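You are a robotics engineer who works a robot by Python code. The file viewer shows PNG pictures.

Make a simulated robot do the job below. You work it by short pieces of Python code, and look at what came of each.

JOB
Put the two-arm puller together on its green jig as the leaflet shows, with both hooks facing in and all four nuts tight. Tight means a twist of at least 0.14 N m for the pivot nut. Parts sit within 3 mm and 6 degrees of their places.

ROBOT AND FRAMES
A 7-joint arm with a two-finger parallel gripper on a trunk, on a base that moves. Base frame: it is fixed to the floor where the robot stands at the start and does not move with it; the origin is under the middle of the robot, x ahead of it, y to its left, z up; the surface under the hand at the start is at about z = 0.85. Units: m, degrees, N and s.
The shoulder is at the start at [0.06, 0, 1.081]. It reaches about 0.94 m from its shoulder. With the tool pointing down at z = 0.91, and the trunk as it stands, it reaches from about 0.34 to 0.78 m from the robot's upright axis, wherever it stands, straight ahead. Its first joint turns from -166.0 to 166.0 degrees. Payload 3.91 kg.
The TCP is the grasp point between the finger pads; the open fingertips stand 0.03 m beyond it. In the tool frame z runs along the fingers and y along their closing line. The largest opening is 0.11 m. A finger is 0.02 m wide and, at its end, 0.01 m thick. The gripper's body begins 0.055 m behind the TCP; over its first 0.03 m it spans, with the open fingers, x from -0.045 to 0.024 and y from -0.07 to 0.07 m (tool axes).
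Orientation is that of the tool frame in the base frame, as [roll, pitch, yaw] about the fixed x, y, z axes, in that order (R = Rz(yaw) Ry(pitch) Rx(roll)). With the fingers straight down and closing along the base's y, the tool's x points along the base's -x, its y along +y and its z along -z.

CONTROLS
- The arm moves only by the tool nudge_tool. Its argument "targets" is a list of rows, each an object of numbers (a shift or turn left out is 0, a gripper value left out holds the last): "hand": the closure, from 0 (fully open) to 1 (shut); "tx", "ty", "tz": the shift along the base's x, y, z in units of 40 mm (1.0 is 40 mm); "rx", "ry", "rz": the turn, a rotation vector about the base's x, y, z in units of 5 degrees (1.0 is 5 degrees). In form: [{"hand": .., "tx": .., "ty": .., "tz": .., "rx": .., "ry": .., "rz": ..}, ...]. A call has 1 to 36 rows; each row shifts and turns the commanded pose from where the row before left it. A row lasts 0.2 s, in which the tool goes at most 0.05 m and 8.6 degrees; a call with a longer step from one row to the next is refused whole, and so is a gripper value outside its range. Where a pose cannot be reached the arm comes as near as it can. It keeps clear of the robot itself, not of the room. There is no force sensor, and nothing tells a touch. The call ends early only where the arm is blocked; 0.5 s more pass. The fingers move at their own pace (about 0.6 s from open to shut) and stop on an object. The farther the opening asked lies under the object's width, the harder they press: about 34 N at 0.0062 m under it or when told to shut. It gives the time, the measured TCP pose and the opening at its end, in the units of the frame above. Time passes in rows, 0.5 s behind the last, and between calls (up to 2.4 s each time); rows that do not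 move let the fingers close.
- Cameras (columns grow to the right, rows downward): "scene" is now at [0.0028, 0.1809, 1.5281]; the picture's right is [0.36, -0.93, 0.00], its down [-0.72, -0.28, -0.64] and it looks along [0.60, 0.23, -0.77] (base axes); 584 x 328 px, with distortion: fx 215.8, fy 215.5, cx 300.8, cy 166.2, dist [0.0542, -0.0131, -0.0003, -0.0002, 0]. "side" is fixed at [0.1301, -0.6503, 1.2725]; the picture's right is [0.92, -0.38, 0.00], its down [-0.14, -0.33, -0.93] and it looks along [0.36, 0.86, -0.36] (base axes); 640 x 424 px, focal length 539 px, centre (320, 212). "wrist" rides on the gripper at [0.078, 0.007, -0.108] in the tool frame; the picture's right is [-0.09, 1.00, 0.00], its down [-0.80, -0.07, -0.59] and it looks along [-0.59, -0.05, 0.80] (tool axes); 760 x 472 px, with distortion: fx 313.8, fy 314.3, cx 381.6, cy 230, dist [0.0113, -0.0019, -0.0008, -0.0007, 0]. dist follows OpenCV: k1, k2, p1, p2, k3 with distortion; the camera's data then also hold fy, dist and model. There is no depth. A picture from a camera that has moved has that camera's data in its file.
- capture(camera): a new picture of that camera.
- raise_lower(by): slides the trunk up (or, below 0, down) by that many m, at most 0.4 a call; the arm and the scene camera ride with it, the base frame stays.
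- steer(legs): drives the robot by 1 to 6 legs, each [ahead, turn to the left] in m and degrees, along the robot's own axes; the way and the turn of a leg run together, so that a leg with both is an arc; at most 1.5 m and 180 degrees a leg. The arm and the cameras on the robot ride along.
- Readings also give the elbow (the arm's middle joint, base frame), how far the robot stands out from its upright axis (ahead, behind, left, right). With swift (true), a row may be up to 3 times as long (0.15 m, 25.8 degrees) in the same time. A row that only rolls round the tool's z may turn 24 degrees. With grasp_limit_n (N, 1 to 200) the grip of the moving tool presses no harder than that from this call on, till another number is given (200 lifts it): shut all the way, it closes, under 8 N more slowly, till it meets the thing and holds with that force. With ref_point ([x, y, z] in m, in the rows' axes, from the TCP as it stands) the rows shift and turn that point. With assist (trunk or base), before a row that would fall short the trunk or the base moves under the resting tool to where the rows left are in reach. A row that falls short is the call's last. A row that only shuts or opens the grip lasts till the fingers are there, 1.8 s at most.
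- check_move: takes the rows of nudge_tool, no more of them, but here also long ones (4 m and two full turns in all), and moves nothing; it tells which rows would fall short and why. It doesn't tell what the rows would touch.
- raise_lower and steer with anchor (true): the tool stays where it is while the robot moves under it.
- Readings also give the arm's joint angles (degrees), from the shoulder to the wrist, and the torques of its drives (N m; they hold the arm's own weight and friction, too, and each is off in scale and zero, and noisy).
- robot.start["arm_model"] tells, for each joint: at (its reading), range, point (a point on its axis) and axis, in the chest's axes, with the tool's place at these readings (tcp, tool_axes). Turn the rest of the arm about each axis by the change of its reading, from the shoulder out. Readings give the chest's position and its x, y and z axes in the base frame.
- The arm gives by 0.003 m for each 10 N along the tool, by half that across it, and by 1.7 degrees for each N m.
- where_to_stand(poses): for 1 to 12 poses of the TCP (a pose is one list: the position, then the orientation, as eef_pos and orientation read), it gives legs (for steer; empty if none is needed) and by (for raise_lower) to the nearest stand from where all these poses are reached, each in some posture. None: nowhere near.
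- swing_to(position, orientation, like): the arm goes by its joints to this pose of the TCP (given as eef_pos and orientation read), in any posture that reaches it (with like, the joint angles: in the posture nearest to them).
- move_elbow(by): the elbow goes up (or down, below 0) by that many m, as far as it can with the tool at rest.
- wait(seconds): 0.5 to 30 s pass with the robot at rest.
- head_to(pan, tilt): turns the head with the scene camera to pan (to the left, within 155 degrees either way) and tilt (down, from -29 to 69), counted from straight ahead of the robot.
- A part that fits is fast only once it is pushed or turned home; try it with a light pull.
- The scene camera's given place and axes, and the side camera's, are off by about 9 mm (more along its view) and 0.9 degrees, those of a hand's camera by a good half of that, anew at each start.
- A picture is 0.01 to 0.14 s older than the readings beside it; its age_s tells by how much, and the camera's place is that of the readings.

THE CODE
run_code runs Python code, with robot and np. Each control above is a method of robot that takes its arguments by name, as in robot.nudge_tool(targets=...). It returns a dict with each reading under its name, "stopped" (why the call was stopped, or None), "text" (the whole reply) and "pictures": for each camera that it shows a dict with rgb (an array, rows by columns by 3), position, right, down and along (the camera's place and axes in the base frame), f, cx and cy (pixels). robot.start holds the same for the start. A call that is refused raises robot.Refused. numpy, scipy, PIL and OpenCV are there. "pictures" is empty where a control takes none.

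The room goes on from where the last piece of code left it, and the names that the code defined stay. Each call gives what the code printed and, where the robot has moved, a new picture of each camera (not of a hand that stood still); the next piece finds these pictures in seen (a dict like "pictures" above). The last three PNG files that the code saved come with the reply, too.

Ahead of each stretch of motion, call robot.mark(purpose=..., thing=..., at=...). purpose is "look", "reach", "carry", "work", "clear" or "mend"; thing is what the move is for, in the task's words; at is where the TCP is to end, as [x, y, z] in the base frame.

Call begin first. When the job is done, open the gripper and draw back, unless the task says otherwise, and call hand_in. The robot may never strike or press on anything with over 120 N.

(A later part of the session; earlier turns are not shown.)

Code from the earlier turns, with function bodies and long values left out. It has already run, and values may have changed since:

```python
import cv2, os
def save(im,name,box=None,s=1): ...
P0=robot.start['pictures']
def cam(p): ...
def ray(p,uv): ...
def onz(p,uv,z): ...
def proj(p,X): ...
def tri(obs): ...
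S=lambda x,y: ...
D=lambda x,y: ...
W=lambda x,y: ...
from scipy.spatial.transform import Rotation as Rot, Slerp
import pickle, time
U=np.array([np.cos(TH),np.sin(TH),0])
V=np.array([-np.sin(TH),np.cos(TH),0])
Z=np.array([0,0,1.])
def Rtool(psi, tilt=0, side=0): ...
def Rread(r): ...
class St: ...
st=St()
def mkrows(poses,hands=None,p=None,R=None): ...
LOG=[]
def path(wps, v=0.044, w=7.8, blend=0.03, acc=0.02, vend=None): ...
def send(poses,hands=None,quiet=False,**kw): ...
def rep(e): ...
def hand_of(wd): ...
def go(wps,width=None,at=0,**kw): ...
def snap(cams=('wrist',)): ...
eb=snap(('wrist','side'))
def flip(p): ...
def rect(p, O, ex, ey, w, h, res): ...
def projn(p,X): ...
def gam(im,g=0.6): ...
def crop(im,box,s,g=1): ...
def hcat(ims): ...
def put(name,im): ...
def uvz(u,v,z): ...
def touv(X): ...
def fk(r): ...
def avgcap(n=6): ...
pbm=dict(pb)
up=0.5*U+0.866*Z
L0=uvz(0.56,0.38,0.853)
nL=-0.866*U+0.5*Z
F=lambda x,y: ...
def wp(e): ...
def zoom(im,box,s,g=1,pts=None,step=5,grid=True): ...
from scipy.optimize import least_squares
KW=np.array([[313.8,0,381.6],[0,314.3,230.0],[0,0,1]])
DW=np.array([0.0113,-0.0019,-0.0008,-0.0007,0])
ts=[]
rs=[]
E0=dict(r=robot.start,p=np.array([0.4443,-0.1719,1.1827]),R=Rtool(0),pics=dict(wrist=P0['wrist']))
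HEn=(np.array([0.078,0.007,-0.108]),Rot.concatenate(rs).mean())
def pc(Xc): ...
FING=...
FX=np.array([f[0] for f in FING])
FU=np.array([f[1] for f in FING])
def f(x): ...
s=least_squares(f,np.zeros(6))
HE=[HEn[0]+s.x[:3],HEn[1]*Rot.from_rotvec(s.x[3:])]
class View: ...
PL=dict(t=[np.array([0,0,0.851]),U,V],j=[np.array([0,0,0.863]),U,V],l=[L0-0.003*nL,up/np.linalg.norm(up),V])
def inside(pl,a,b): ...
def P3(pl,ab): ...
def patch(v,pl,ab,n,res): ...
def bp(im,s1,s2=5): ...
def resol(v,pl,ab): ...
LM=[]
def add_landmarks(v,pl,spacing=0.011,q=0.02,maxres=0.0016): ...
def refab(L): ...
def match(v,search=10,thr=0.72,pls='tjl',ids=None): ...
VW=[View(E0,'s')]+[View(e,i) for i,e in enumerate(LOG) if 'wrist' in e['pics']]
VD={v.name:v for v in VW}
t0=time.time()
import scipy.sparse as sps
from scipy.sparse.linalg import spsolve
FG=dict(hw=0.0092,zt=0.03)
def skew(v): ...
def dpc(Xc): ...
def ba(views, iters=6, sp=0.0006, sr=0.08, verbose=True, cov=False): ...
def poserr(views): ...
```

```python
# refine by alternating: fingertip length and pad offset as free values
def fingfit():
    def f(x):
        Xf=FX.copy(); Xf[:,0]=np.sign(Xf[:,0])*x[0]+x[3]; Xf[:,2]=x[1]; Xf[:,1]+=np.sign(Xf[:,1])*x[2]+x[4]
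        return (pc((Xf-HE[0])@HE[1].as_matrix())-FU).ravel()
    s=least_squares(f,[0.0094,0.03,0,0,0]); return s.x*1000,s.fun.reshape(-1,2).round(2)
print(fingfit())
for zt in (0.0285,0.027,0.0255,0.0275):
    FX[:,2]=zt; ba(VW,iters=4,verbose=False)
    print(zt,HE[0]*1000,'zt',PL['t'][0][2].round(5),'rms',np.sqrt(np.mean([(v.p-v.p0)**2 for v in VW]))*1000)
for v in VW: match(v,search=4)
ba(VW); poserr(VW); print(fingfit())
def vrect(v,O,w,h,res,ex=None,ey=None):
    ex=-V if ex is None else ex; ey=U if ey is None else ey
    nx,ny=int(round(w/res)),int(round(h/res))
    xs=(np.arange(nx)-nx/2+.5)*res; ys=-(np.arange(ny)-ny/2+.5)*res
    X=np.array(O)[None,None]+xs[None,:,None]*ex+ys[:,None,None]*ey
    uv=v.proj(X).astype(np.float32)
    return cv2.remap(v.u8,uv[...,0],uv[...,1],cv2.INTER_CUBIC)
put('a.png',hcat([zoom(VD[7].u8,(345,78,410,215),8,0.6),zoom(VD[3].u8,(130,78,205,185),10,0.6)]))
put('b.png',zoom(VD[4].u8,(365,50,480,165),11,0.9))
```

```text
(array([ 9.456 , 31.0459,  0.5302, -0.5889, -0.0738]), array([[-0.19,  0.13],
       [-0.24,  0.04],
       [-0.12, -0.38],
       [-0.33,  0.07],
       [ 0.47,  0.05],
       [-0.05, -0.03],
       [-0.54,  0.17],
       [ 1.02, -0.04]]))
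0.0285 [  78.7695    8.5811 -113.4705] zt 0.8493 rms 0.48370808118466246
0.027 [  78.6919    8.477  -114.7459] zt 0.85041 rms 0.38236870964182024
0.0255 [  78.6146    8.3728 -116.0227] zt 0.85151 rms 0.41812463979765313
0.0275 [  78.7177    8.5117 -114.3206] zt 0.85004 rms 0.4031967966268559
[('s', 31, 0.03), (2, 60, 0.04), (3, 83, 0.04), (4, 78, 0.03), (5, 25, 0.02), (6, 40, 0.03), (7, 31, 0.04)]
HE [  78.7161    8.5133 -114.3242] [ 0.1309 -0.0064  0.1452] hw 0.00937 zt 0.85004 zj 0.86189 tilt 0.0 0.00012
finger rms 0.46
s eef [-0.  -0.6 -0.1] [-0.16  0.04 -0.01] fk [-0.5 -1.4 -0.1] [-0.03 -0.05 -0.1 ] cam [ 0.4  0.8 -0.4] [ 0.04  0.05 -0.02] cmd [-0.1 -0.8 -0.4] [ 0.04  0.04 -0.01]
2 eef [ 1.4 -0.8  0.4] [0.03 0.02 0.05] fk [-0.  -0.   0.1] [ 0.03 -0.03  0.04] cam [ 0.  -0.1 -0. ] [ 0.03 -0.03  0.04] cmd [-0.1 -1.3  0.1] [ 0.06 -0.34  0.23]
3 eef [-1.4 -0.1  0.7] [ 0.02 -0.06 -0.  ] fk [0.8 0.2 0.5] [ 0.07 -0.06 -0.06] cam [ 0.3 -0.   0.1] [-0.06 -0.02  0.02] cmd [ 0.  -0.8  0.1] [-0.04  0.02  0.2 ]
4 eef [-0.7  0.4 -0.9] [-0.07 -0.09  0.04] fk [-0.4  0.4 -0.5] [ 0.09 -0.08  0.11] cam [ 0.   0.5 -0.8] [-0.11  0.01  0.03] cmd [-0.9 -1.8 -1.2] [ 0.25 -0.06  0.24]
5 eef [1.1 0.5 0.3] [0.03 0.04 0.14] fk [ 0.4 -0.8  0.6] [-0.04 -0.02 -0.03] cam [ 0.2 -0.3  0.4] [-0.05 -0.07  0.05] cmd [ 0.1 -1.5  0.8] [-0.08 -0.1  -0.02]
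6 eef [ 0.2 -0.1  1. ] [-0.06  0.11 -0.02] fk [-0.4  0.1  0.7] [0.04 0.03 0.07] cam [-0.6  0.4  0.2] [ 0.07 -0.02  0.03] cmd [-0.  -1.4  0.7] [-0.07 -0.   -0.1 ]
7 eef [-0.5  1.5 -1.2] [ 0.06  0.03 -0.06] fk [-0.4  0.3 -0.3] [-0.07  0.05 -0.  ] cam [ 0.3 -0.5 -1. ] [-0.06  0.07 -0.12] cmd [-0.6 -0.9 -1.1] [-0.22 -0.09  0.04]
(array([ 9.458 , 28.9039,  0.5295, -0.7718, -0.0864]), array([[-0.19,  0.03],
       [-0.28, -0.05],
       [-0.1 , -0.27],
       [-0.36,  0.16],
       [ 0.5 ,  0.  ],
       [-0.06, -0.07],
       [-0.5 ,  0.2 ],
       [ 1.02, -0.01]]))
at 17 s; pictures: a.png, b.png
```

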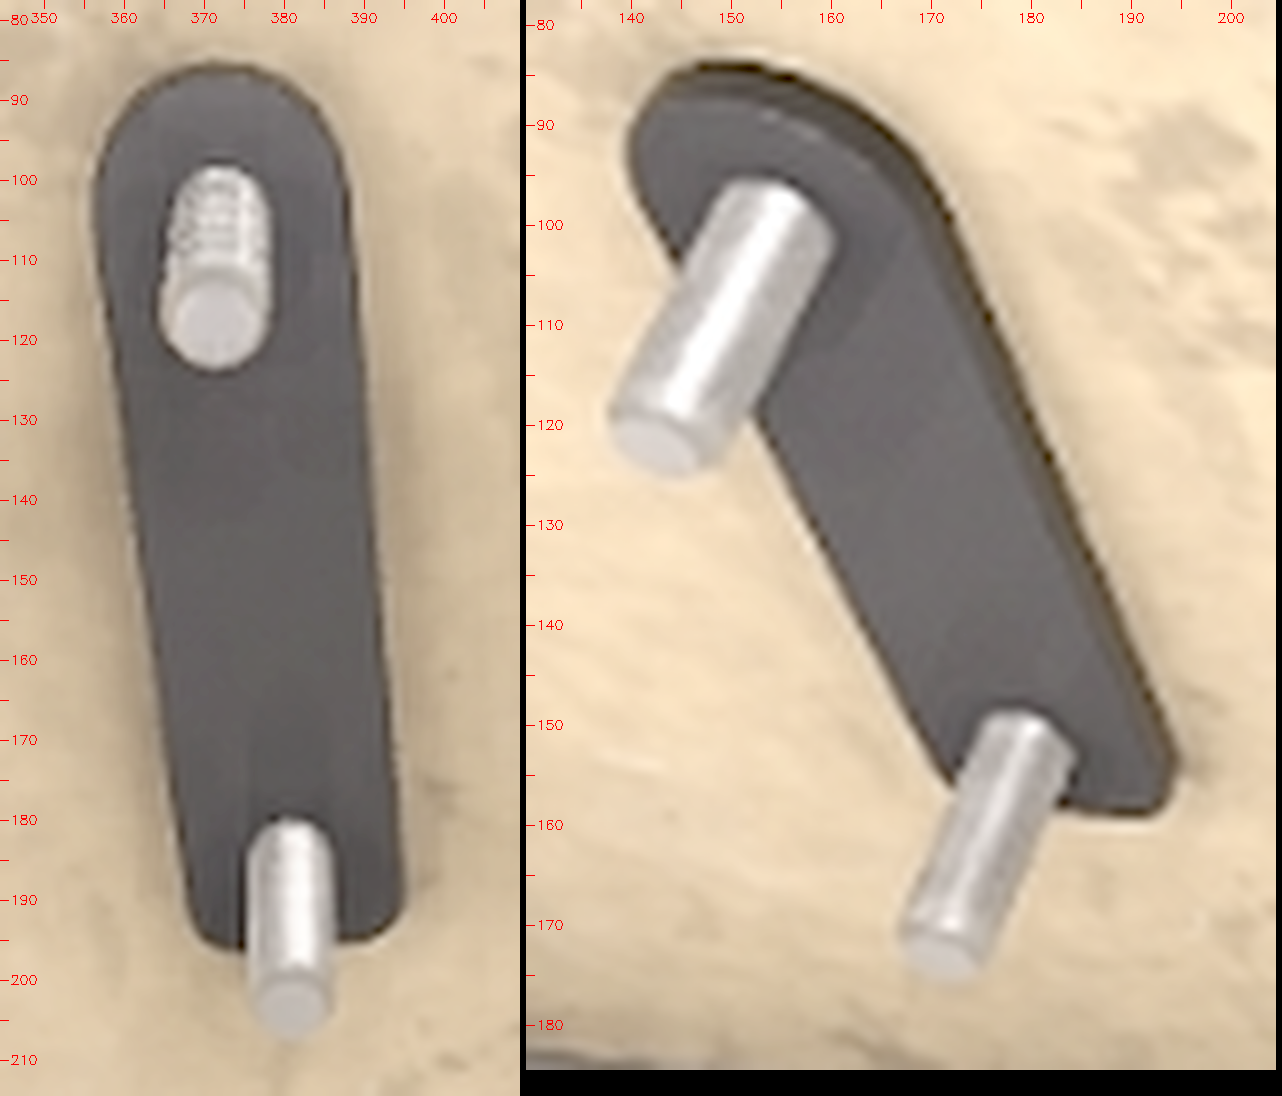

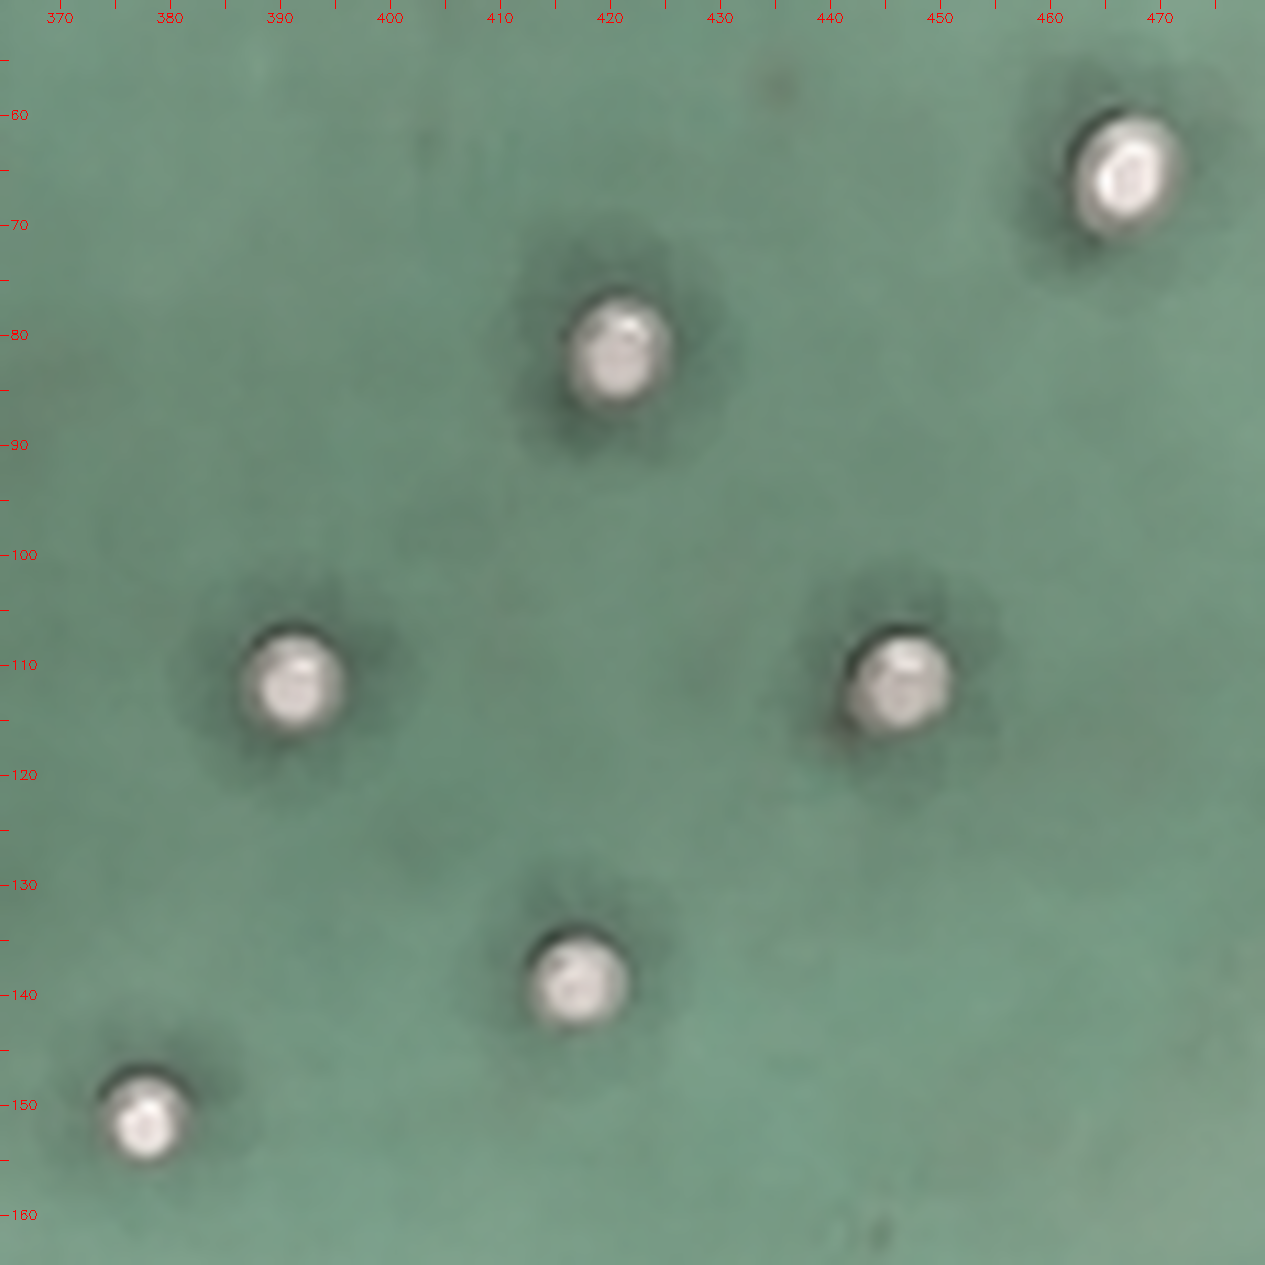

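```python
from scipy.spatial import ConvexHull
from scipy.ndimage import map_coordinates, gaussian_filter1d
def hull2(uv):
    h=ConvexHull(uv); return uv[h.vertices],h.equations
def sdist(eq,pts): return (pts@eq[:,:2].T+eq[:,2]).max(1)
def samp(poly,step=1.2):
    q=np.vstack([poly,poly[:1]]); d=np.diff(q,axis=0); L=np.linalg.norm(d,axis=1); s=np.r_[0,np.cumsum(L)]
    t=np.arange(0,s[-1],step); k=np.minimum(np.searchsorted(s,t,side='right')-1,len(L)-1)
    p=q[k]+d[k]*((t-s[k])/L[k])[:,None]; n=np.c_[d[k,1],-d[k,0]]/L[k][:,None]
    return p,n
CH=dict(lum=lambda c:c.mean(-1),dark=lambda c:-c.mean(-1),notgreen=lambda c:255*(c[...,0]-c[...,1])/(c[...,0]+c[...,1]+10)*3,
        brass=lambda c:255*(c[...,0]-c[...,2])/(c[...,0]+c[...,2]+10)*1.5,grey=lambda c:-255*(c[...,0]-c[...,2])/(c[...,0]+c[...,2]+10)*3,
        blue=lambda c:255*(c[...,2]-c[...,0])/(c[...,0]+c[...,2]+10),orange=lambda c:255*(c[...,0]-c[...,1])/(c[...,0]+c[...,1]+10)*2)
def edges(v,p,n,ch,rng,thr):
    t=np.arange(-rng-1,rng+1.01,0.25); q=p[:,None]+n[:,None]*t[None,:,None]
    c=np.stack([map_coordinates(v.rgb[...,k],[q[...,1],q[...,0]],order=1,mode='nearest') for k in range(3)],-1)
    if ch=='any': g=np.linalg.norm(gaussian_filter1d(c,2,axis=1,order=1),axis=-1)*4/1.7
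    else: g=-gaussian_filter1d(CH[ch](c),2,axis=1,order=1)*4
    gi=g[:,4:-4]; k=(gi*(1-0.25*(t[4:-4]/rng)**2)).argmax(1)+4; i=np.arange(len(p))
    a,b,c_=g[i,k-1],g[i,k],g[i,k+1]; den=a-2*b+c_; off=np.where(den<-1e-6,0.5*(a-c_)/np.minimum(den,-1e-6),0).clip(-1,1)
    ok=(b>thr)&(k>4)&(k<len(t)-5)
    return p+n*(t[k]+off*0.25)[:,None],ok
def fit(views,model,x0,free,rngs=(4,2.5,1.5,1.2),thr=6,prior=None,show=None,gm=True,frame=None,s=8,g=0.7,verbose=True):
    # model(x,v)-> list of (vertices,channel[,keep function]); channel None: only hides
    x=dict(x0)
    def PJ(v,X): return v.proj(X) if frame is None else pc((X-HE[0])@HE[1].as_matrix())
    for rng in rngs:
        data=[]
        for v in views:
            if not hasattr(v,'gm'): v.gm=v.grip_mask()
            pcs=model(x,v); H=[hull2(PJ(v,q[0])) for q in pcs]
            for k,q in enumerate(pcs):
                if q[1] is None: continue
                p,n=samp(H[k][0]); ok=(p[:,0]>3)&(p[:,0]<756)&(p[:,1]>3)&(p[:,1]<468)
                if gm: ok&=~v.gm[p[:,1].clip(0,471).astype(int),p[:,0].clip(0,759).astype(int)]
                for j in range(k):
                    if len(pcs[j])>3 and pcs[j][3]=='thru': continue
                    ok&=sdist(H[j][1],p)>1.5
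                if len(q)>2 and q[2] is not None: ok&=q[2](v,p,n)
                if ok.sum()==0: continue
                pe,o2=edges(v,p[ok],n[ok],q[1],rng,thr); data.append((v,k,pe[o2]))
        def res(z):
            xx=dict(x); xx.update({k:z[i] for i,k in enumerate(free)}); out=[]; cache={}
            for v,k,pe in data:
                if id(v) not in cache: cache[id(v)]=model(xx,v)
                out.append(sdist(hull2(PJ(v,cache[id(v)][k][0]))[1],pe))
            if prior: out.append(np.array([0.3*(xx[k]-m)/sd for k,(m,sd) in prior.items()]))
            return np.concatenate(out)
        z0=np.array([x[k] for k in free],float); sc=np.array([1.0 if k.startswith('a') else 0.001 for k in free])
        so=least_squares(lambda d:res(z0+(d-10)*sc),np.full(len(free),10.),loss='cauchy',f_scale=0.4 if rng<2 else 1.0,diff_step=1e-3,max_nfev=25)
        x.update({k:float(z0[i]+(so.x[i]-10)*sc[i]) for i,k in enumerate(free)})
    x['_rms']=float(np.median(np.abs(so.fun))); x['_n']=len(so.fun)
    if verbose: print({k:round(x[k]*(1 if k.startswith('a') else 1000),2) for k in free},'med',round(x['_rms'],2),'n',x['_n'])
    ims=[]
    for v in views:
        pcs=[q for q in model(x,v) if q[1] is not None]; allp=np.vstack([PJ(v,q[0]) for q in pcs])
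        lo=np.maximum(allp.min(0)-7,0).astype(int);hi=np.minimum(allp.max(0)+8,(760,472)).astype(int)
        if (hi<=lo).any(): continue
        s_=int(max(2,min(s,900/max(hi-lo)))); o=crop(v.u8,(lo[0],lo[1],hi[0],hi[1]),s_,g).copy()
        T=lambda q:(((q-lo+.5)*s_-.5)*16).astype(np.int32)
        for q in pcs: cv2.polylines(o,[T(hull2(PJ(v,q[0]))[0])],True,(0,255,255),1,cv2.LINE_AA,4)
        for v2,k,pe in data:
            if v2 is v:
                for q in T(pe): cv2.circle(o,(int(q[0]),int(q[1])),20,(255,0,0),-1,cv2.LINE_AA,4)
        ims.append(o)
    x['_im']=hcat(ims)
    if show: put(show,x['_im'])
    return x
ANG=np.linspace(0,2*np.pi,48,endpoint=False)
def circ(c,r,z): return np.c_[c[0]+r*np.cos(ANG),c[1]+r*np.sin(ANG),np.full(len(ANG),z)]
def cyl(c,r,z0,z1,ch=0): return np.vstack([circ(c,r,z0),circ(c,r,z1-ch)]+([circ(c,r-ch,z1)] if ch else []))
def hd(a): a=np.radians(a); return np.array([np.cos(a),np.sin(a),0])
def link_outline(x):
    # local x runs from the square end to the round end
    h=x['w']/2;sp=x['sp']/2;rc=x['rc'];t=np.linspace(-np.pi/2,np.pi/2,25);t2=np.linspace(0,np.pi/2,7)
    q=np.vstack([np.c_[sp+h*np.cos(t),h*np.sin(t)],np.c_[-sp-x['ex']+rc-rc*np.sin(t2),h-rc+rc*np.cos(t2)],np.c_[-sp-x['ex']+rc-rc*np.cos(t2),-h+rc-rc*np.sin(t2)]])
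    return np.array([x['x'],x['y'],0])+q[:,:1]*hd(x['a'])+q[:,1:]*hd(x['a']+90)
def studlink(x,v):
    c=np.array([x['x'],x['y'],0]);o=link_outline(x);z=x['z']
    return [(cyl(c+s_*x['sp']/2*hd(x['a']),x['rs'],z+x['t'],z+x['h'],x['ch']),'any') for s_ in(-1,1)]+[(np.vstack([o+z*Z,o+(z+x['t'])*Z]),'dark')]
ZT=float(PL['t'][0][2]+0.5*PL['t'][1][2]+0.25*PL['t'][2][2]);ZJ=float(PL['j'][0][2]+0.5*PL['t'][1][2]+0.25*PL['t'][2][2]);print(ZT,ZJ)
a=VD[7].onz((372,104),ZT+0.005);b=VD[7].onz((381,184),ZT+0.005);c=(a+b)/2
top=tri_=None
def trv(obs):
    A=np.zeros((3,3));b=np.zeros(3)
    for v,uv in obs:
        c,d=v.ray(uv);M=np.eye(3)-np.outer(d[0],d[0]);A+=M;b+=M@c
    X=np.linalg.solve(A,b); return X,[(v.proj(X)-uv).round(1) for v,uv in obs]
print(trv([(VD[7],(371.3,117.6)),(VD[3],(143.3,122))]))
LK=dict(x=c[0],y=c[1],a=np.degrees(np.arctan2(*(a-b)[1::-1])),z=ZT,t=0.005,w=0.022,sp=0.06,rc=0.005,ex=0.011,rs=0.004,h=0.032,ch=0.001)
l1=fit([VD[7],VD[3],VD[4]],studlink,LK,['x','y','a','t','w','sp','rc','ex','rs','h'],show='a.png')
```

```text
0.85007233910351 0.8619214627784518
(array([0.4991, 0.4561, 0.8839]), [array([0.2, 0.1]), array([-0.2, -0.1])])
{'x': 526.41, 'y': 468.26, 'a': -155.79, 't': 5.87, 'w': 21.81, 'sp': 60.07, 'rc': 5.32, 'ex': 10.53, 'rs': 3.9, 'h': 34.26} med 0.15 n 640
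at 17 s; pictures: a.png
```

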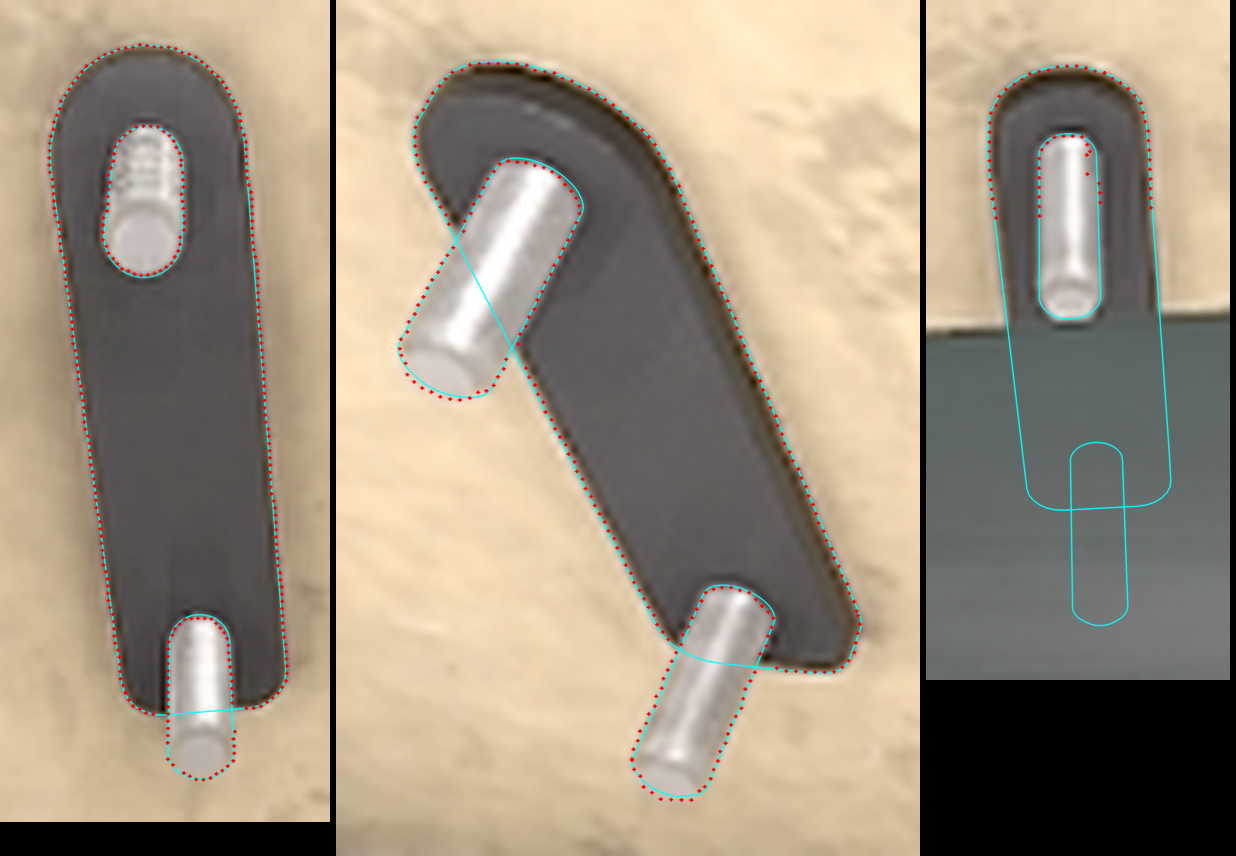

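```python
LK.update(t=0.006,w=0.022,sp=0.060,rc=0.0055,ex=0.0107,rs=0.0039,h=0.0343)
def nest_c(x,side): return np.array([x['x'],x['y'],0])+side*x['cy']*hd(x['a']+90)
def nest_dir(x,side): return x['a']-side*x['an']   # toward the yoke
def pins_of(x):
    out=[]
    for side in(1,-1):
        c=nest_c(x,side);d=nest_dir(x,side)
        for l,w_ in((x['pe'],0),(-x['pe'],0),(x['pl'],x['pw']),(x['pl'],-x['pw']),(-x['pl'],x['pw']),(-x['pl'],-x['pw'])):
            out.append(c+l*hd(d)+w_*hd(d+90))
    return out
def pins(x,v): return [(cyl(c,x['r'],ZJ,ZJ+x['h'],x['ch']),'any') for c in pins_of(x)]
pp=VD[4].onz([(467,65),(378,151.5),(205,64.5),(308,151.5)],ZJ+0.003); c=pp.mean(0)
JG=dict(x=c[0],y=c[1],a=19.9,cy=np.linalg.norm(pp[:2].mean(0)-pp[2:].mean(0))/2,an=45,pe=0.0445,pl=0.0147,pw=0.0147,r=0.0035,h=0.004,ch=0.0012)
JG=fit([VD[4]],pins,JG,['x','y','a','cy','an','pe','pl','pw','r','h'],rngs=(2.5,1.5,1.2),prior=dict(h=(0.004,0.001)),show='a.png')
print(touv(np.array(pins_of(JG)))[:,:2]*1000)
put('b.png',zoom(eb['pics']['side']['rgb'],(150,195,270,255),12))
```

```text
{'x': 368.26, 'y': 369.36, 'a': 19.62, 'cy': 61.55, 'an': 44.97, 'pe': 45.28, 'pl': 15.07, 'pw': 15.24, 'r': 2.1, 'h': 5.48} med 0.18 n 222
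[[503.7368 252.227 ]
 [439.8678 316.4274]
 [493.2384 284.3929]
 [471.6257 262.8918]
 [471.979  305.7627]
 [450.3663 284.2615]
 [503.5506 193.129 ]
 [439.2784 129.3324]
 [471.373  182.6668]
 [492.8497 161.0299]
 [449.9793 161.4314]
 [471.4561 139.7945]]
at 17 s; pictures: a.png, b.png
```

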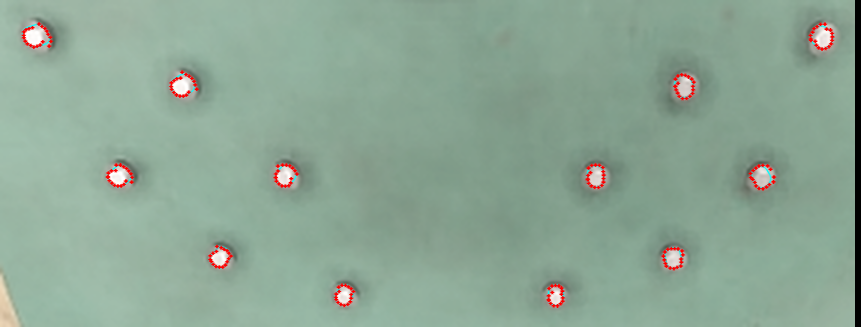

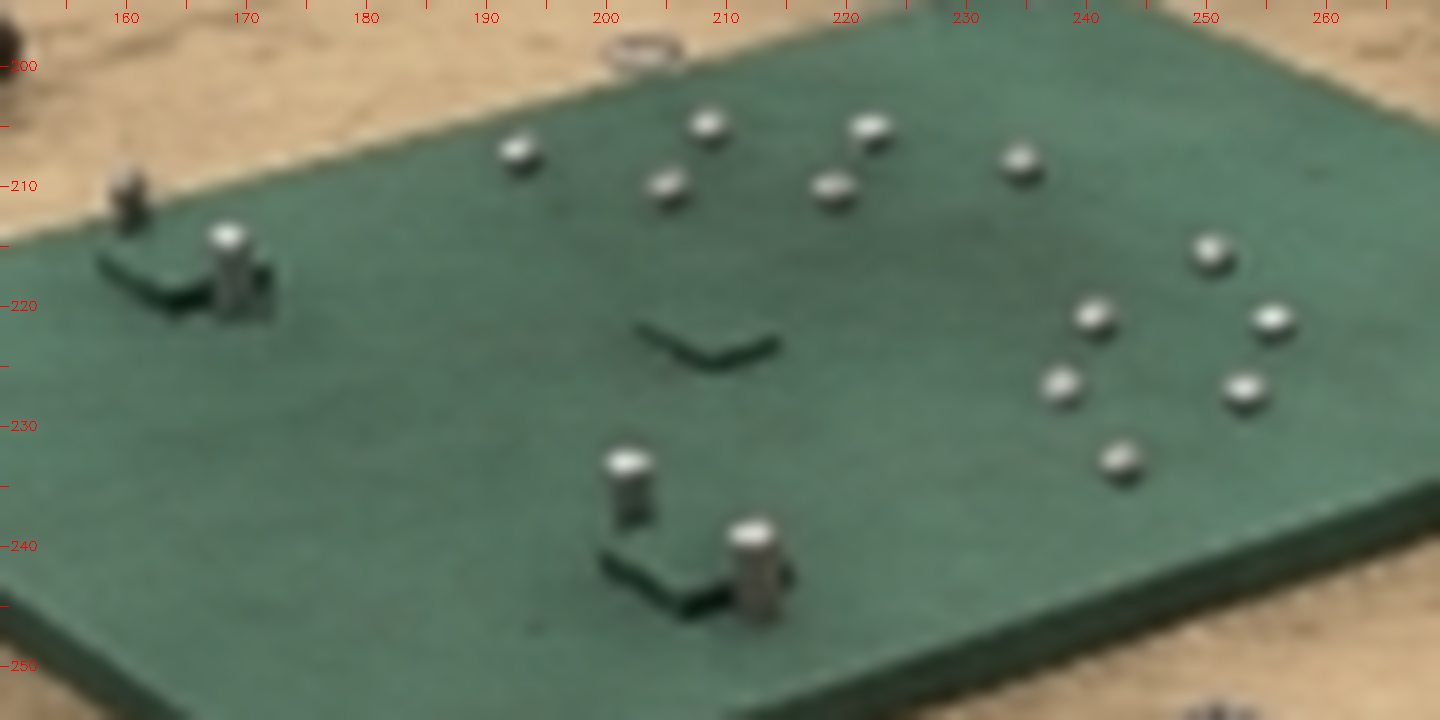

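```python
FX[:,1]=np.array([-0.0549,-0.0549,0.0549,0.0549,-0.0227,-0.0227,0.0227,0.0227])+np.sign(FX[:,1])*0.0005; FX[:,2]=0.0287; TIP=0.0287
ba(VW,iters=4)
def heights():
    global ZT,ZJ
    ZT=float(PL['t'][0][2]+0.5*PL['t'][1][2]+0.25*PL['t'][2][2]);ZJ=float(PL['j'][0][2]+0.5*PL['t'][1][2]+0.25*PL['t'][2][2])
heights()
def pins(x,v): return [(cyl(c,x['r'],ZJ,ZJ+x['h'],x['ch']),'notgreen') for c in pins_of(x)]
JG.update(r=0.0035,h=0.004)
JG=fit([VD[4]],pins,JG,['x','y','a','cy','an','pe','pl','pw','r','h'],rngs=(2.5,1.5,1.2),prior=dict(h=(0.004,0.001)),show='b.png')
def pnp(v,sp=0.0008,sr=0.12):
    I=[i for i in v.obs if LM[i]['ref'] is not v]
    if len(I)<3: print('few landmarks',len(I)); return None
    X=np.array([P3(LM[i]['pl'],LM[i]['ab']) for i in I]); uv=np.array([v.obs[i][0] for i in I]); sg=np.array([np.hypot(v.obs[i][1],0.12 if LM[i].get('n',0)>1 else 0.25) for i in I])
    p1,R1=v.p.copy(),v.R; w=np.ones(len(I))
    def f(x,w):
        v.p=p1+x[:3]*0.001; v.R=Rot.from_rotvec(x[3:]*0.001)*R1
        r=(v.proj(X)-uv)/sg[:,None]*w[:,None]
        return np.r_[r.ravel(),(v.p-v.p0)/sp,(v.R*v.R0.inv()).as_rotvec(degrees=True)/sr]
    x=np.zeros(6)
    for c in (10,4,2,2,2):
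        en=np.linalg.norm(f(x,np.ones(len(I)))[:-6].reshape(-1,2),axis=1); w=1/np.sqrt(1+(en/c)**2)
        so=least_squares(f,x,args=(w,),method='lm'); x=so.x
    f(x,w); er=np.linalg.norm(v.proj(X)-uv,axis=1)
    for i,e_ in zip(I,er):
        if e_>2.0: v.obs.pop(i)
    C=np.linalg.inv(so.jac.T@so.jac); G=np.c_[np.eye(3),-skew(v.R.apply([0,0,TIP]))]
    return len(I),round(float(np.median(er)),2),np.sqrt(np.diag(G@C@G.T)).round(2)
def psi_of(R): f=-R.as_matrix()[:,0]; return np.degrees(np.arctan2(f[1],f[0]))
def tilt_of(R): z=R.as_matrix()[:,2]; return np.degrees(np.array([z[1],-z[0]]))
def tip_of(v): return v.p+v.R.apply([0,0,TIP])
def look(n=2,grow=True,cams=('wrist',)):
    e=snap(cams); e['avg']=(avgcap(n-1)*(n-1)+e['pics']['wrist']['rgb'])/n if n>1 else e['pics']['wrist']['rgb'].astype(np.float32)
    v=View(e,len(LOG)-1); match(v,search=8,pls='tj'); pnp(v); match(v,search=4,pls='tj'); q=pnp(v)
    if v.name in VD: VW.remove(VD[v.name])
    VW.append(v); VD[v.name]=v; st.v=v
    if grow and q: add_landmarks(v,'t'); add_landmarks(v,'j',q=0.04)
    st.dp=v.p-e['p']; st.dR=v.R*e['R'].inv()
    print('view',v.name,q,'tip',(tip_of(v)*1000).round(2),'psi %.2f'%psi_of(v.R),'tilt',tilt_of(v.R).round(2),'off',(st.dp*1000).round(2),st.dR.as_rotvec(degrees=True).round(2),'vs read',((v.p-v.p0)*1000).round(1))
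    return v
def aim(tip,R,dp=None,dR=None):
    # command that brings the fingertip centre to tip with orientation R, given the last measured offset
    dp=st.dp if dp is None else dp; dR=st.dR if dR is None else dR
    return (np.array(tip,float)-R.apply([0,0,TIP])-dp,dR.inv()*R)
v=VD[7]; st.v=v; st.dp=v.p-v.e['p']; st.dR=v.R*v.e['R'].inv()
l1=fit([VD[7],VD[3],VD[4]],studlink,dict(LK,z=ZT),['x','y','a'])
Rg=Rtool(l1['a']+180); g=np.array([l1['x'],l1['y'],ZT])
go([aim(g+0.045*Z,Rg),aim(g+0.003*Z,Rg)+(0.02,)],width=0.036)
v=look(); l1b=fit([v],studlink,l1,['x','y','a'],show='a.png')
```

```text
[('s', 31, 0.03), (2, 60, 0.04), (3, 83, 0.04), (4, 78, 0.03), (5, 25, 0.02), (6, 40, 0.03), (7, 31, 0.04)]
HE [  79.4787    8.6414 -114.5379] [ 0.1336 -0.0199  0.1379] hw 0.00946 zt 0.84998 zj 0.86183 tilt -1e-05 6e-05
finger rms 0.35
{'x': 368.32, 'y': 369.26, 'a': 19.58, 'cy': 62.05, 'an': 45.06, 'pe': 45.69, 'pl': 15.22, 'pw': 15.33, 'r': 3.54, 'h': 1.77} med 0.13 n 305
{'x': 525.69, 'y': 468.02, 'a': -155.79} med 0.18 n 644
#8 t=18.2 cmd [0.525  0.4671 0.881 ] d(mm) [ 1.7 -0.1  1.1] dR [-0.    0.1   0.05] w 0.0364 q [-31.8, 61.9, 27.2, 63.6, -27.9, 60.6, 35.7] tq [-0.92, -28.73, 3.43, -6.93, 0.06, -0.03, 0.14] chest [-0.0003, 0.0008, 1.0817]
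view 8 (25, 0.08, array([0.03, 0.03, 0.07])) tip [525.21 467.83 852.18] psi 24.42 tilt [-0.32 -0.1 ] off [ 0.11  0.93 -0.08] [-0.1  -0.02  0.18] vs read [-0.7  0.2 -1.3]
{'x': 525.61, 'y': 468.05, 'a': -155.77} med 0.22 n 415
at 18 s; pictures: scene, wrist, side, b.png, a.png
```

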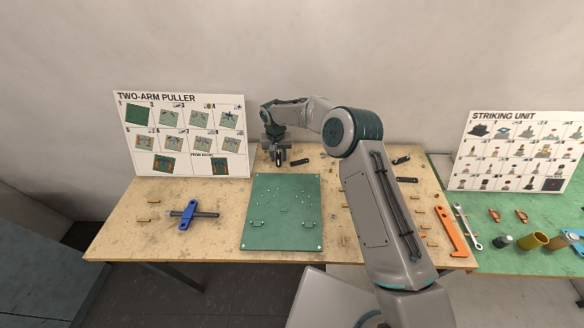

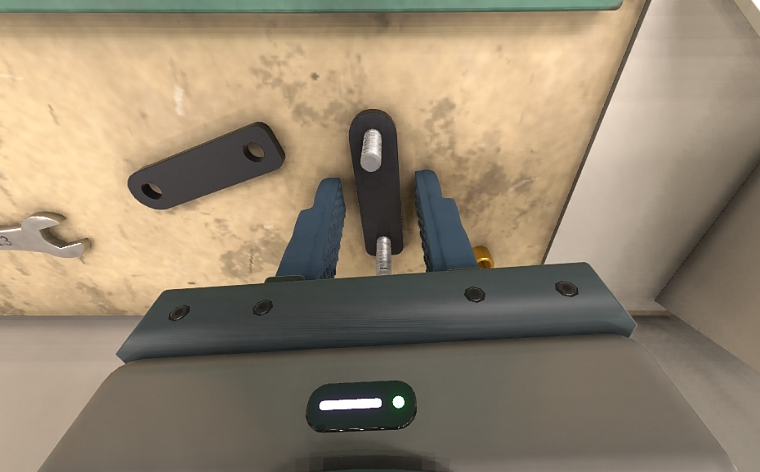

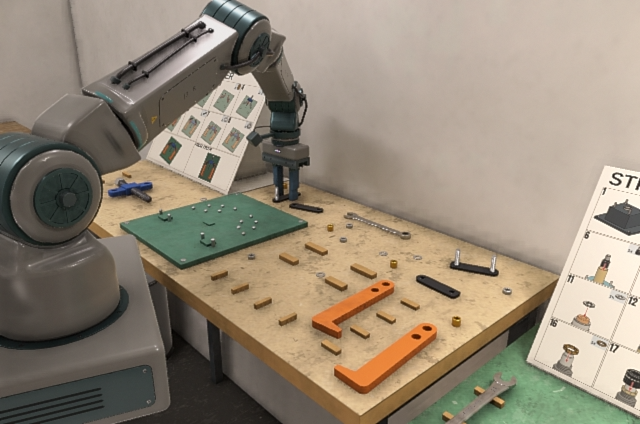

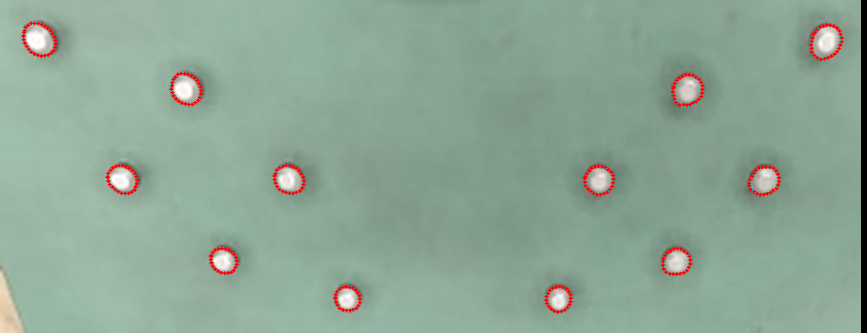

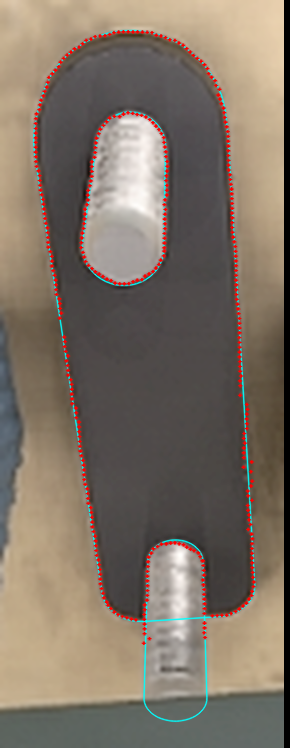

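```python
g=np.array([l1b['x'],l1b['y'],ZT]); Rg=Rtool(l1b['a']+180)
go([aim(g-0.0012*Z,Rg)+(0.003,)]); v=look()
```

```text
#9 t=18.8 cmd [0.5255 0.4671 0.8776] d(mm) [0.5 0.6 2.5] dR [ 0.22  0.01 -0.05] w 0.0357 q [-31.6, 62.0, 27.3, 63.8, -27.6, 60.0, 35.8] tq [-0.3, -25.99, 2.53, -5.58, -0.03, 0.31, 0.18] chest [-0.0006, 0.0006, 1.0818]
view 9 (36, 0.08, array([0.02, 0.03, 0.06])) tip [525.56 468.13 851.5 ] psi 24.00 tilt [0.22 0.01] off [0.07 0.9  2.62] [ 0.12 -0.01 -0.05] vs read [-0.1 -0.4 -0.5]
at 19 s; pictures: scene, wrist, side
```

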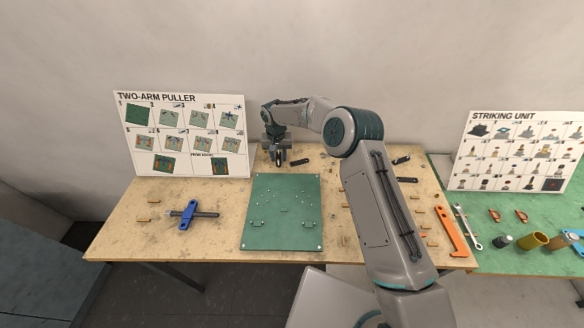

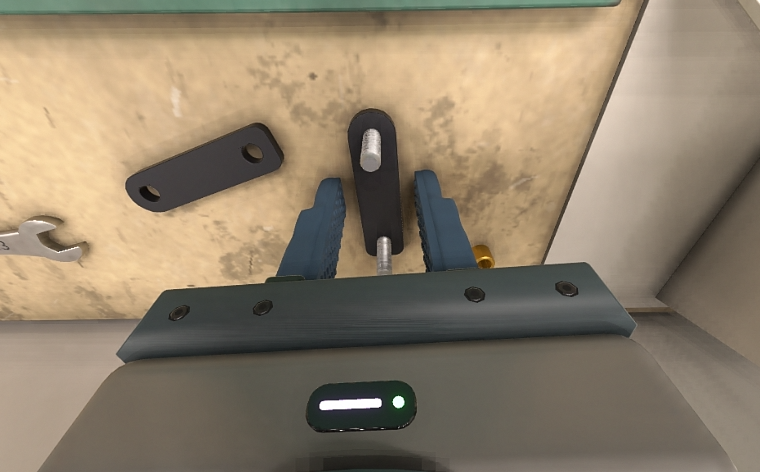

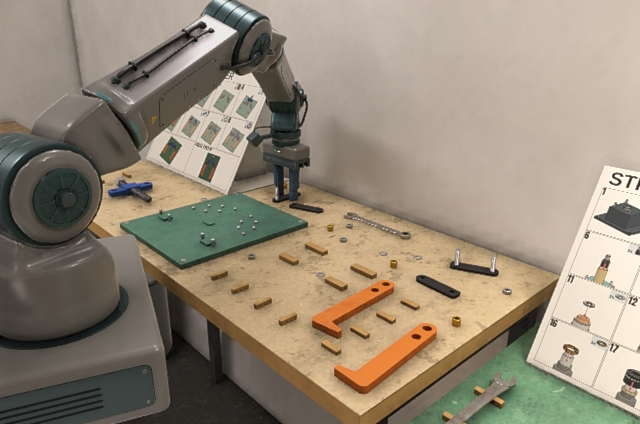

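```python
TIP=0.0302
def grip(width,dz=0,n=1,**kw):
    poses=[];hands=[]
    if dz: poses.append((st.p+dz*Z,st.R)); hands.append(None)
    for i in range(n): poses.append((st.p+dz*Z,st.R)); hands.append(hand_of(width))
    return send(poses,hands,**kw)
grip(0.0,dz=0.003,grasp_limit_n=30)
v=look(); 
def held(v,model,x0,free,**kw): return fit([v],model,x0,free,gm=kw.pop('gm',True),**kw)
l1c=fit([v],studlink,l1b,['x','y','a'],show='a.png')
def rel(v,x):
    # part pose relative to the hand
    d=v.R.inv().apply(np.array([x['x'],x['y'],x['z']])-tip_of(v)); return d,x.get('a',0)-psi_of(v.R)
print(rel(v,l1c))
```

```text
#10 t=19.7 cmd [0.5255 0.4671 0.8806] d(mm) [ 0.4  0.3 -0.3] dR [-0.1  -0.02 -0.05] w 0.0214 q [-31.6, 61.9, 27.3, 63.8, -27.6, 60.3, 35.8] tq [0.25, -28.17, 3.57, -6.88, 0.12, 0.12, 0.04] chest [-0.0003, 0.0009, 1.0817]
view 10 (69, 0.06, array([0.02, 0.02, 0.05])) tip [525.8  467.67 850.55] psi 23.98 tilt [0.03 0.03] off [0.32 0.54 0.17] [-0.07  0.01 -0.07] vs read [-0.1 -0.2 -0.6]
{'x': 525.9, 'y': 467.71, 'a': -155.79} med 0.19 n 285
(array([-0.0001, -0.    ,  0.0006]), np.float64(-179.77615197372947))
at 20 s; pictures: scene, wrist, side, a.png
```

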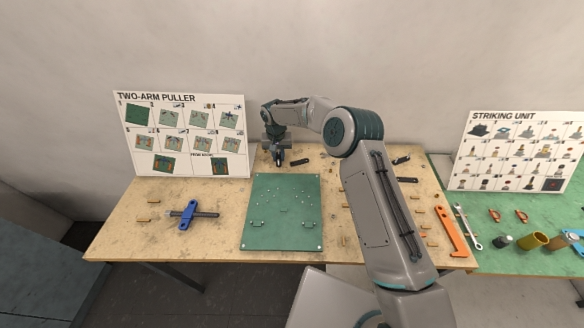

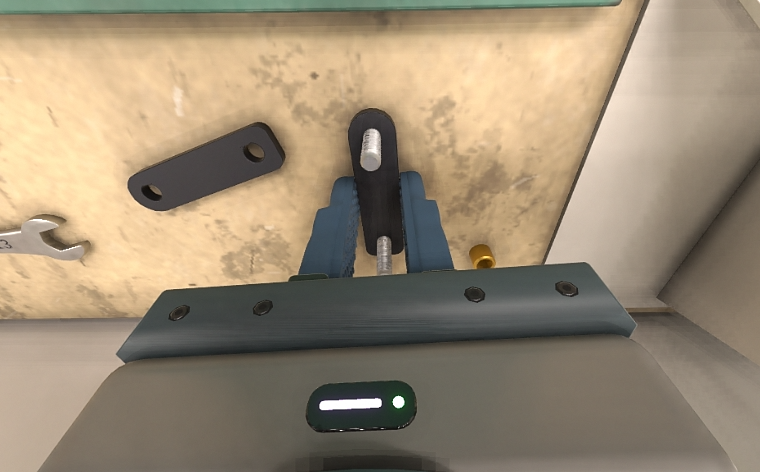

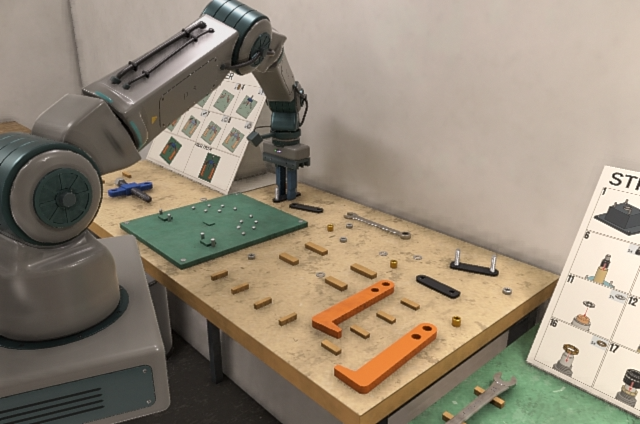

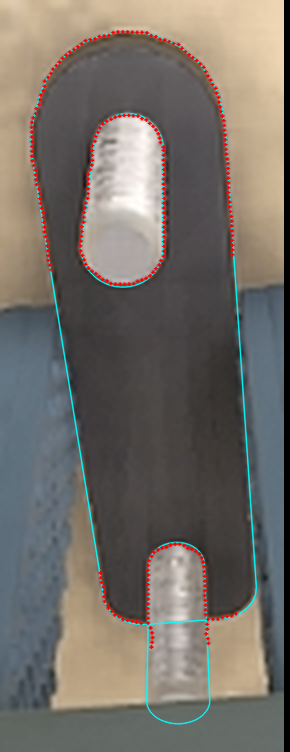

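```python
REL=rel(v,l1c)
nc=nest_c(JG,-1); Rn=Rtool(nest_dir(JG,-1)+180-REL[1])
robot.mark(purpose="carry",thing="link with studs, to the right nest of the jig",at=[nc[0],nc[1],ZJ+0.0308])
t0_=tip_of(v)
go([aim(t0_+0.05*Z,v.R),aim(nc+(ZJ+0.04)*Z,Rn),aim(nc+(ZJ+0.011)*Z,Rn)+(0.02,)])
v=look()
put('a.png',crop(v.u8,(180,0,600,280),3,0.8))
```

```text
#11 t=22.0 cmd [0.3888 0.3103 0.9029] d(mm) [ 0.2  0.1 -1.4] dR [ 0.06  0.06 -0.08] w 0.021 q [-13.9, 37.7, 37.0, 115.7, -36.4, 38.3, 10.3] tq [-0.44, -20.7, 3.87, -5.1, 0.17, 0.07, 0.16] chest [0.0001, 0.001, 1.0805]
view 11 (37, 0.1, array([0.06, 0.05, 0.08])) tip [389.61 311.03 871.67] psi 64.42 tilt [ 0.01 -0.07] off [ 0.78  0.76 -1.  ] [-0.06 -0.06 -0.06] vs read [ 0.1  0.  -0.4]
at 22 s; pictures: scene, wrist, side, a.png
```

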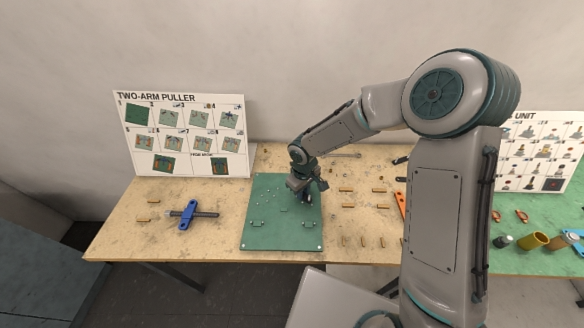

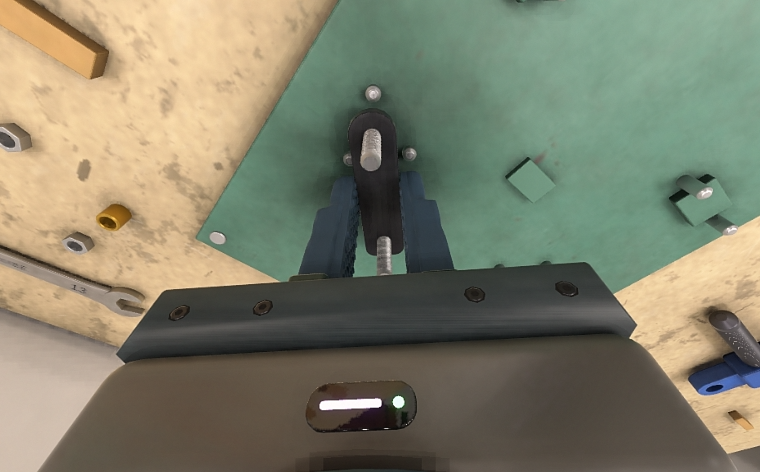

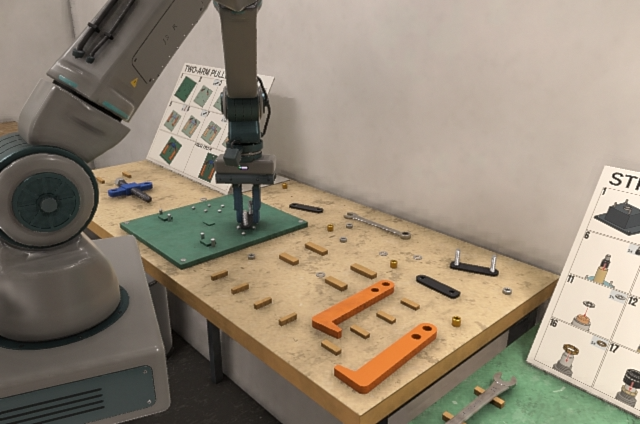

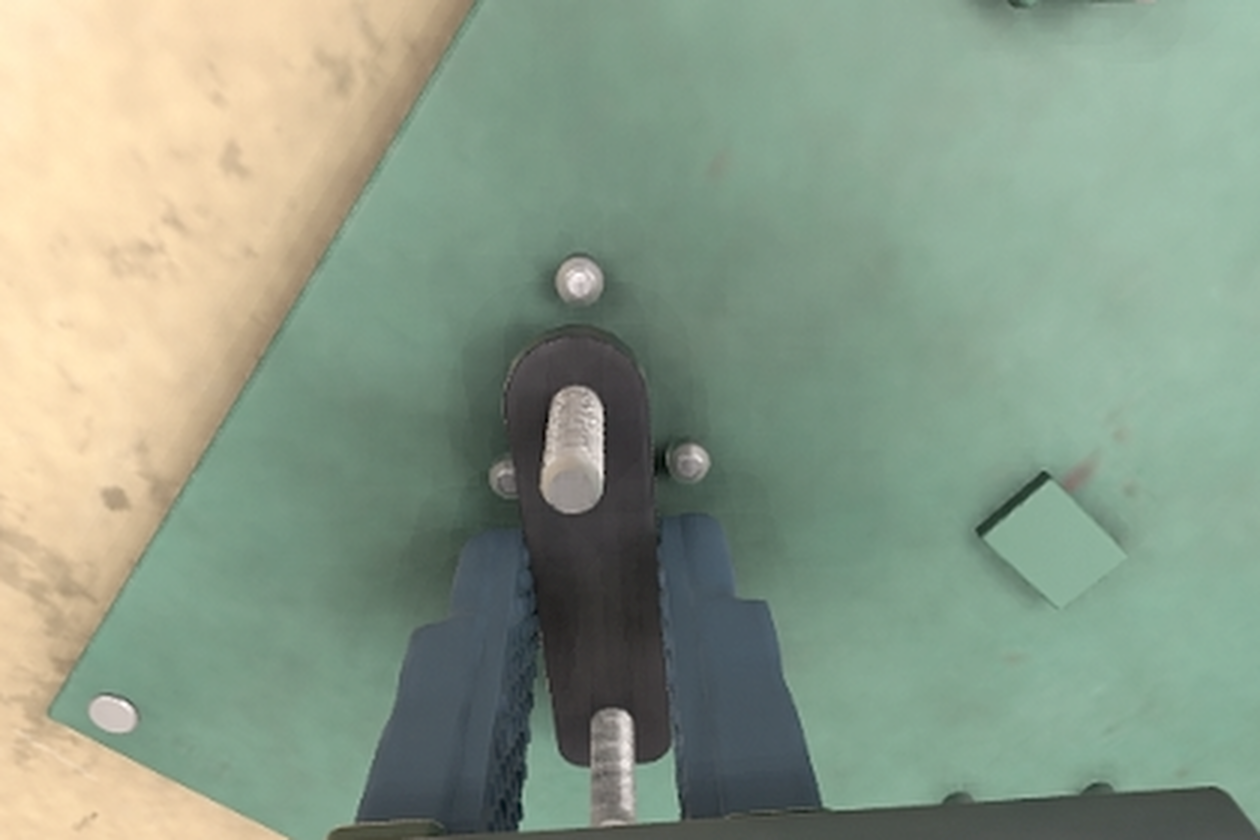

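```python
def reba(rematch=True,verbose=False,last=None):
    if rematch:
        for w_ in (VW if last is None else VW[-last:]): match(w_,search=3,pls='tj')
    ba(VW,iters=4,verbose=verbose); heights()
    v=st.v; st.dp=v.p-v.e['p']; st.dR=v.R*v.e['R'].inv()
reba(verbose=True); print(ZT,ZJ,tip_of(v))
def inhand(v,REL,base):
    X=tip_of(v)+v.R.apply(REL[0]); return dict(base,x=X[0],y=X[1],z=X[2],a=psi_of(v.R)+REL[1])
lh=fit([v],studlink,inhand(v,REL,LK),['x','y','a']); print(rel(v,lh))
def pins(x,v_):
    occ=[(q[0],None) for q in studlink(lh,v_)] if v_ is VD[11] else []
    return occ+[(cyl(c,x['r'],ZJ,ZJ+x['h'],x['ch']),'notgreen') for c in pins_of(x)]
JG.update(h=0.004,ch=0.002)
JG=fit([VD[4],VD[11]],pins,JG,['x','y','a','cy','an','pe','pl','pw','r','h'],rngs=(2.5,1.5,1.2),prior=dict(h=(0.004,0.002)),show='a.png')
print(trv([(VD[4],(205,64.5)),(VD[11],(180+580/3-.33,282/3-.33))]))
nc=nest_c(JG,-1); print(nc,lh['x'],lh['y'],lh['a'],nest_dir(JG,-1))
```

```text
[('s', 54, 0.04), (2, 60, 0.04), (3, 107, 0.04), (4, 114, 0.04), (5, 25, 0.02), (6, 40, 0.03), (7, 94, 0.04), (8, 69, 0.04), (9, 71, 0.04), (10, 78, 0.03), (11, 65, 0.04)]
HE [  79.4627    8.6793 -114.4283] [ 0.1188 -0.0315  0.1231] hw 0.00945 zt 0.85015 zj 0.86209 tilt 3e-05 0.00012
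finger rms 0.35
0.8501965789204713 0.8621339319002751 [0.3898 0.311  0.8719]
{'x': 389.84, 'y': 311.14, 'a': -115.53} med 0.25 n 249
(array([-0.0001, -0.    ,  0.0006]), np.float64(-179.9481954151708))
{'x': 367.96, 'y': 369.44, 'a': 19.6, 'cy': 61.58, 'an': 45.01, 'pe': 45.3, 'pl': 15.04, 'pw': 15.21, 'r': 3.14, 'h': 5.43} med 0.27 n 379
(array([0.3685, 0.2711, 0.8654]), [array([0. , 0.1]), array([ 0.1, -0.1])])
[0.3886 0.3114 0.    ] 0.3898405424818436 0.3111401686782809 -115.5333501527888 64.60491584137512
at 22 s; pictures: a.png
```

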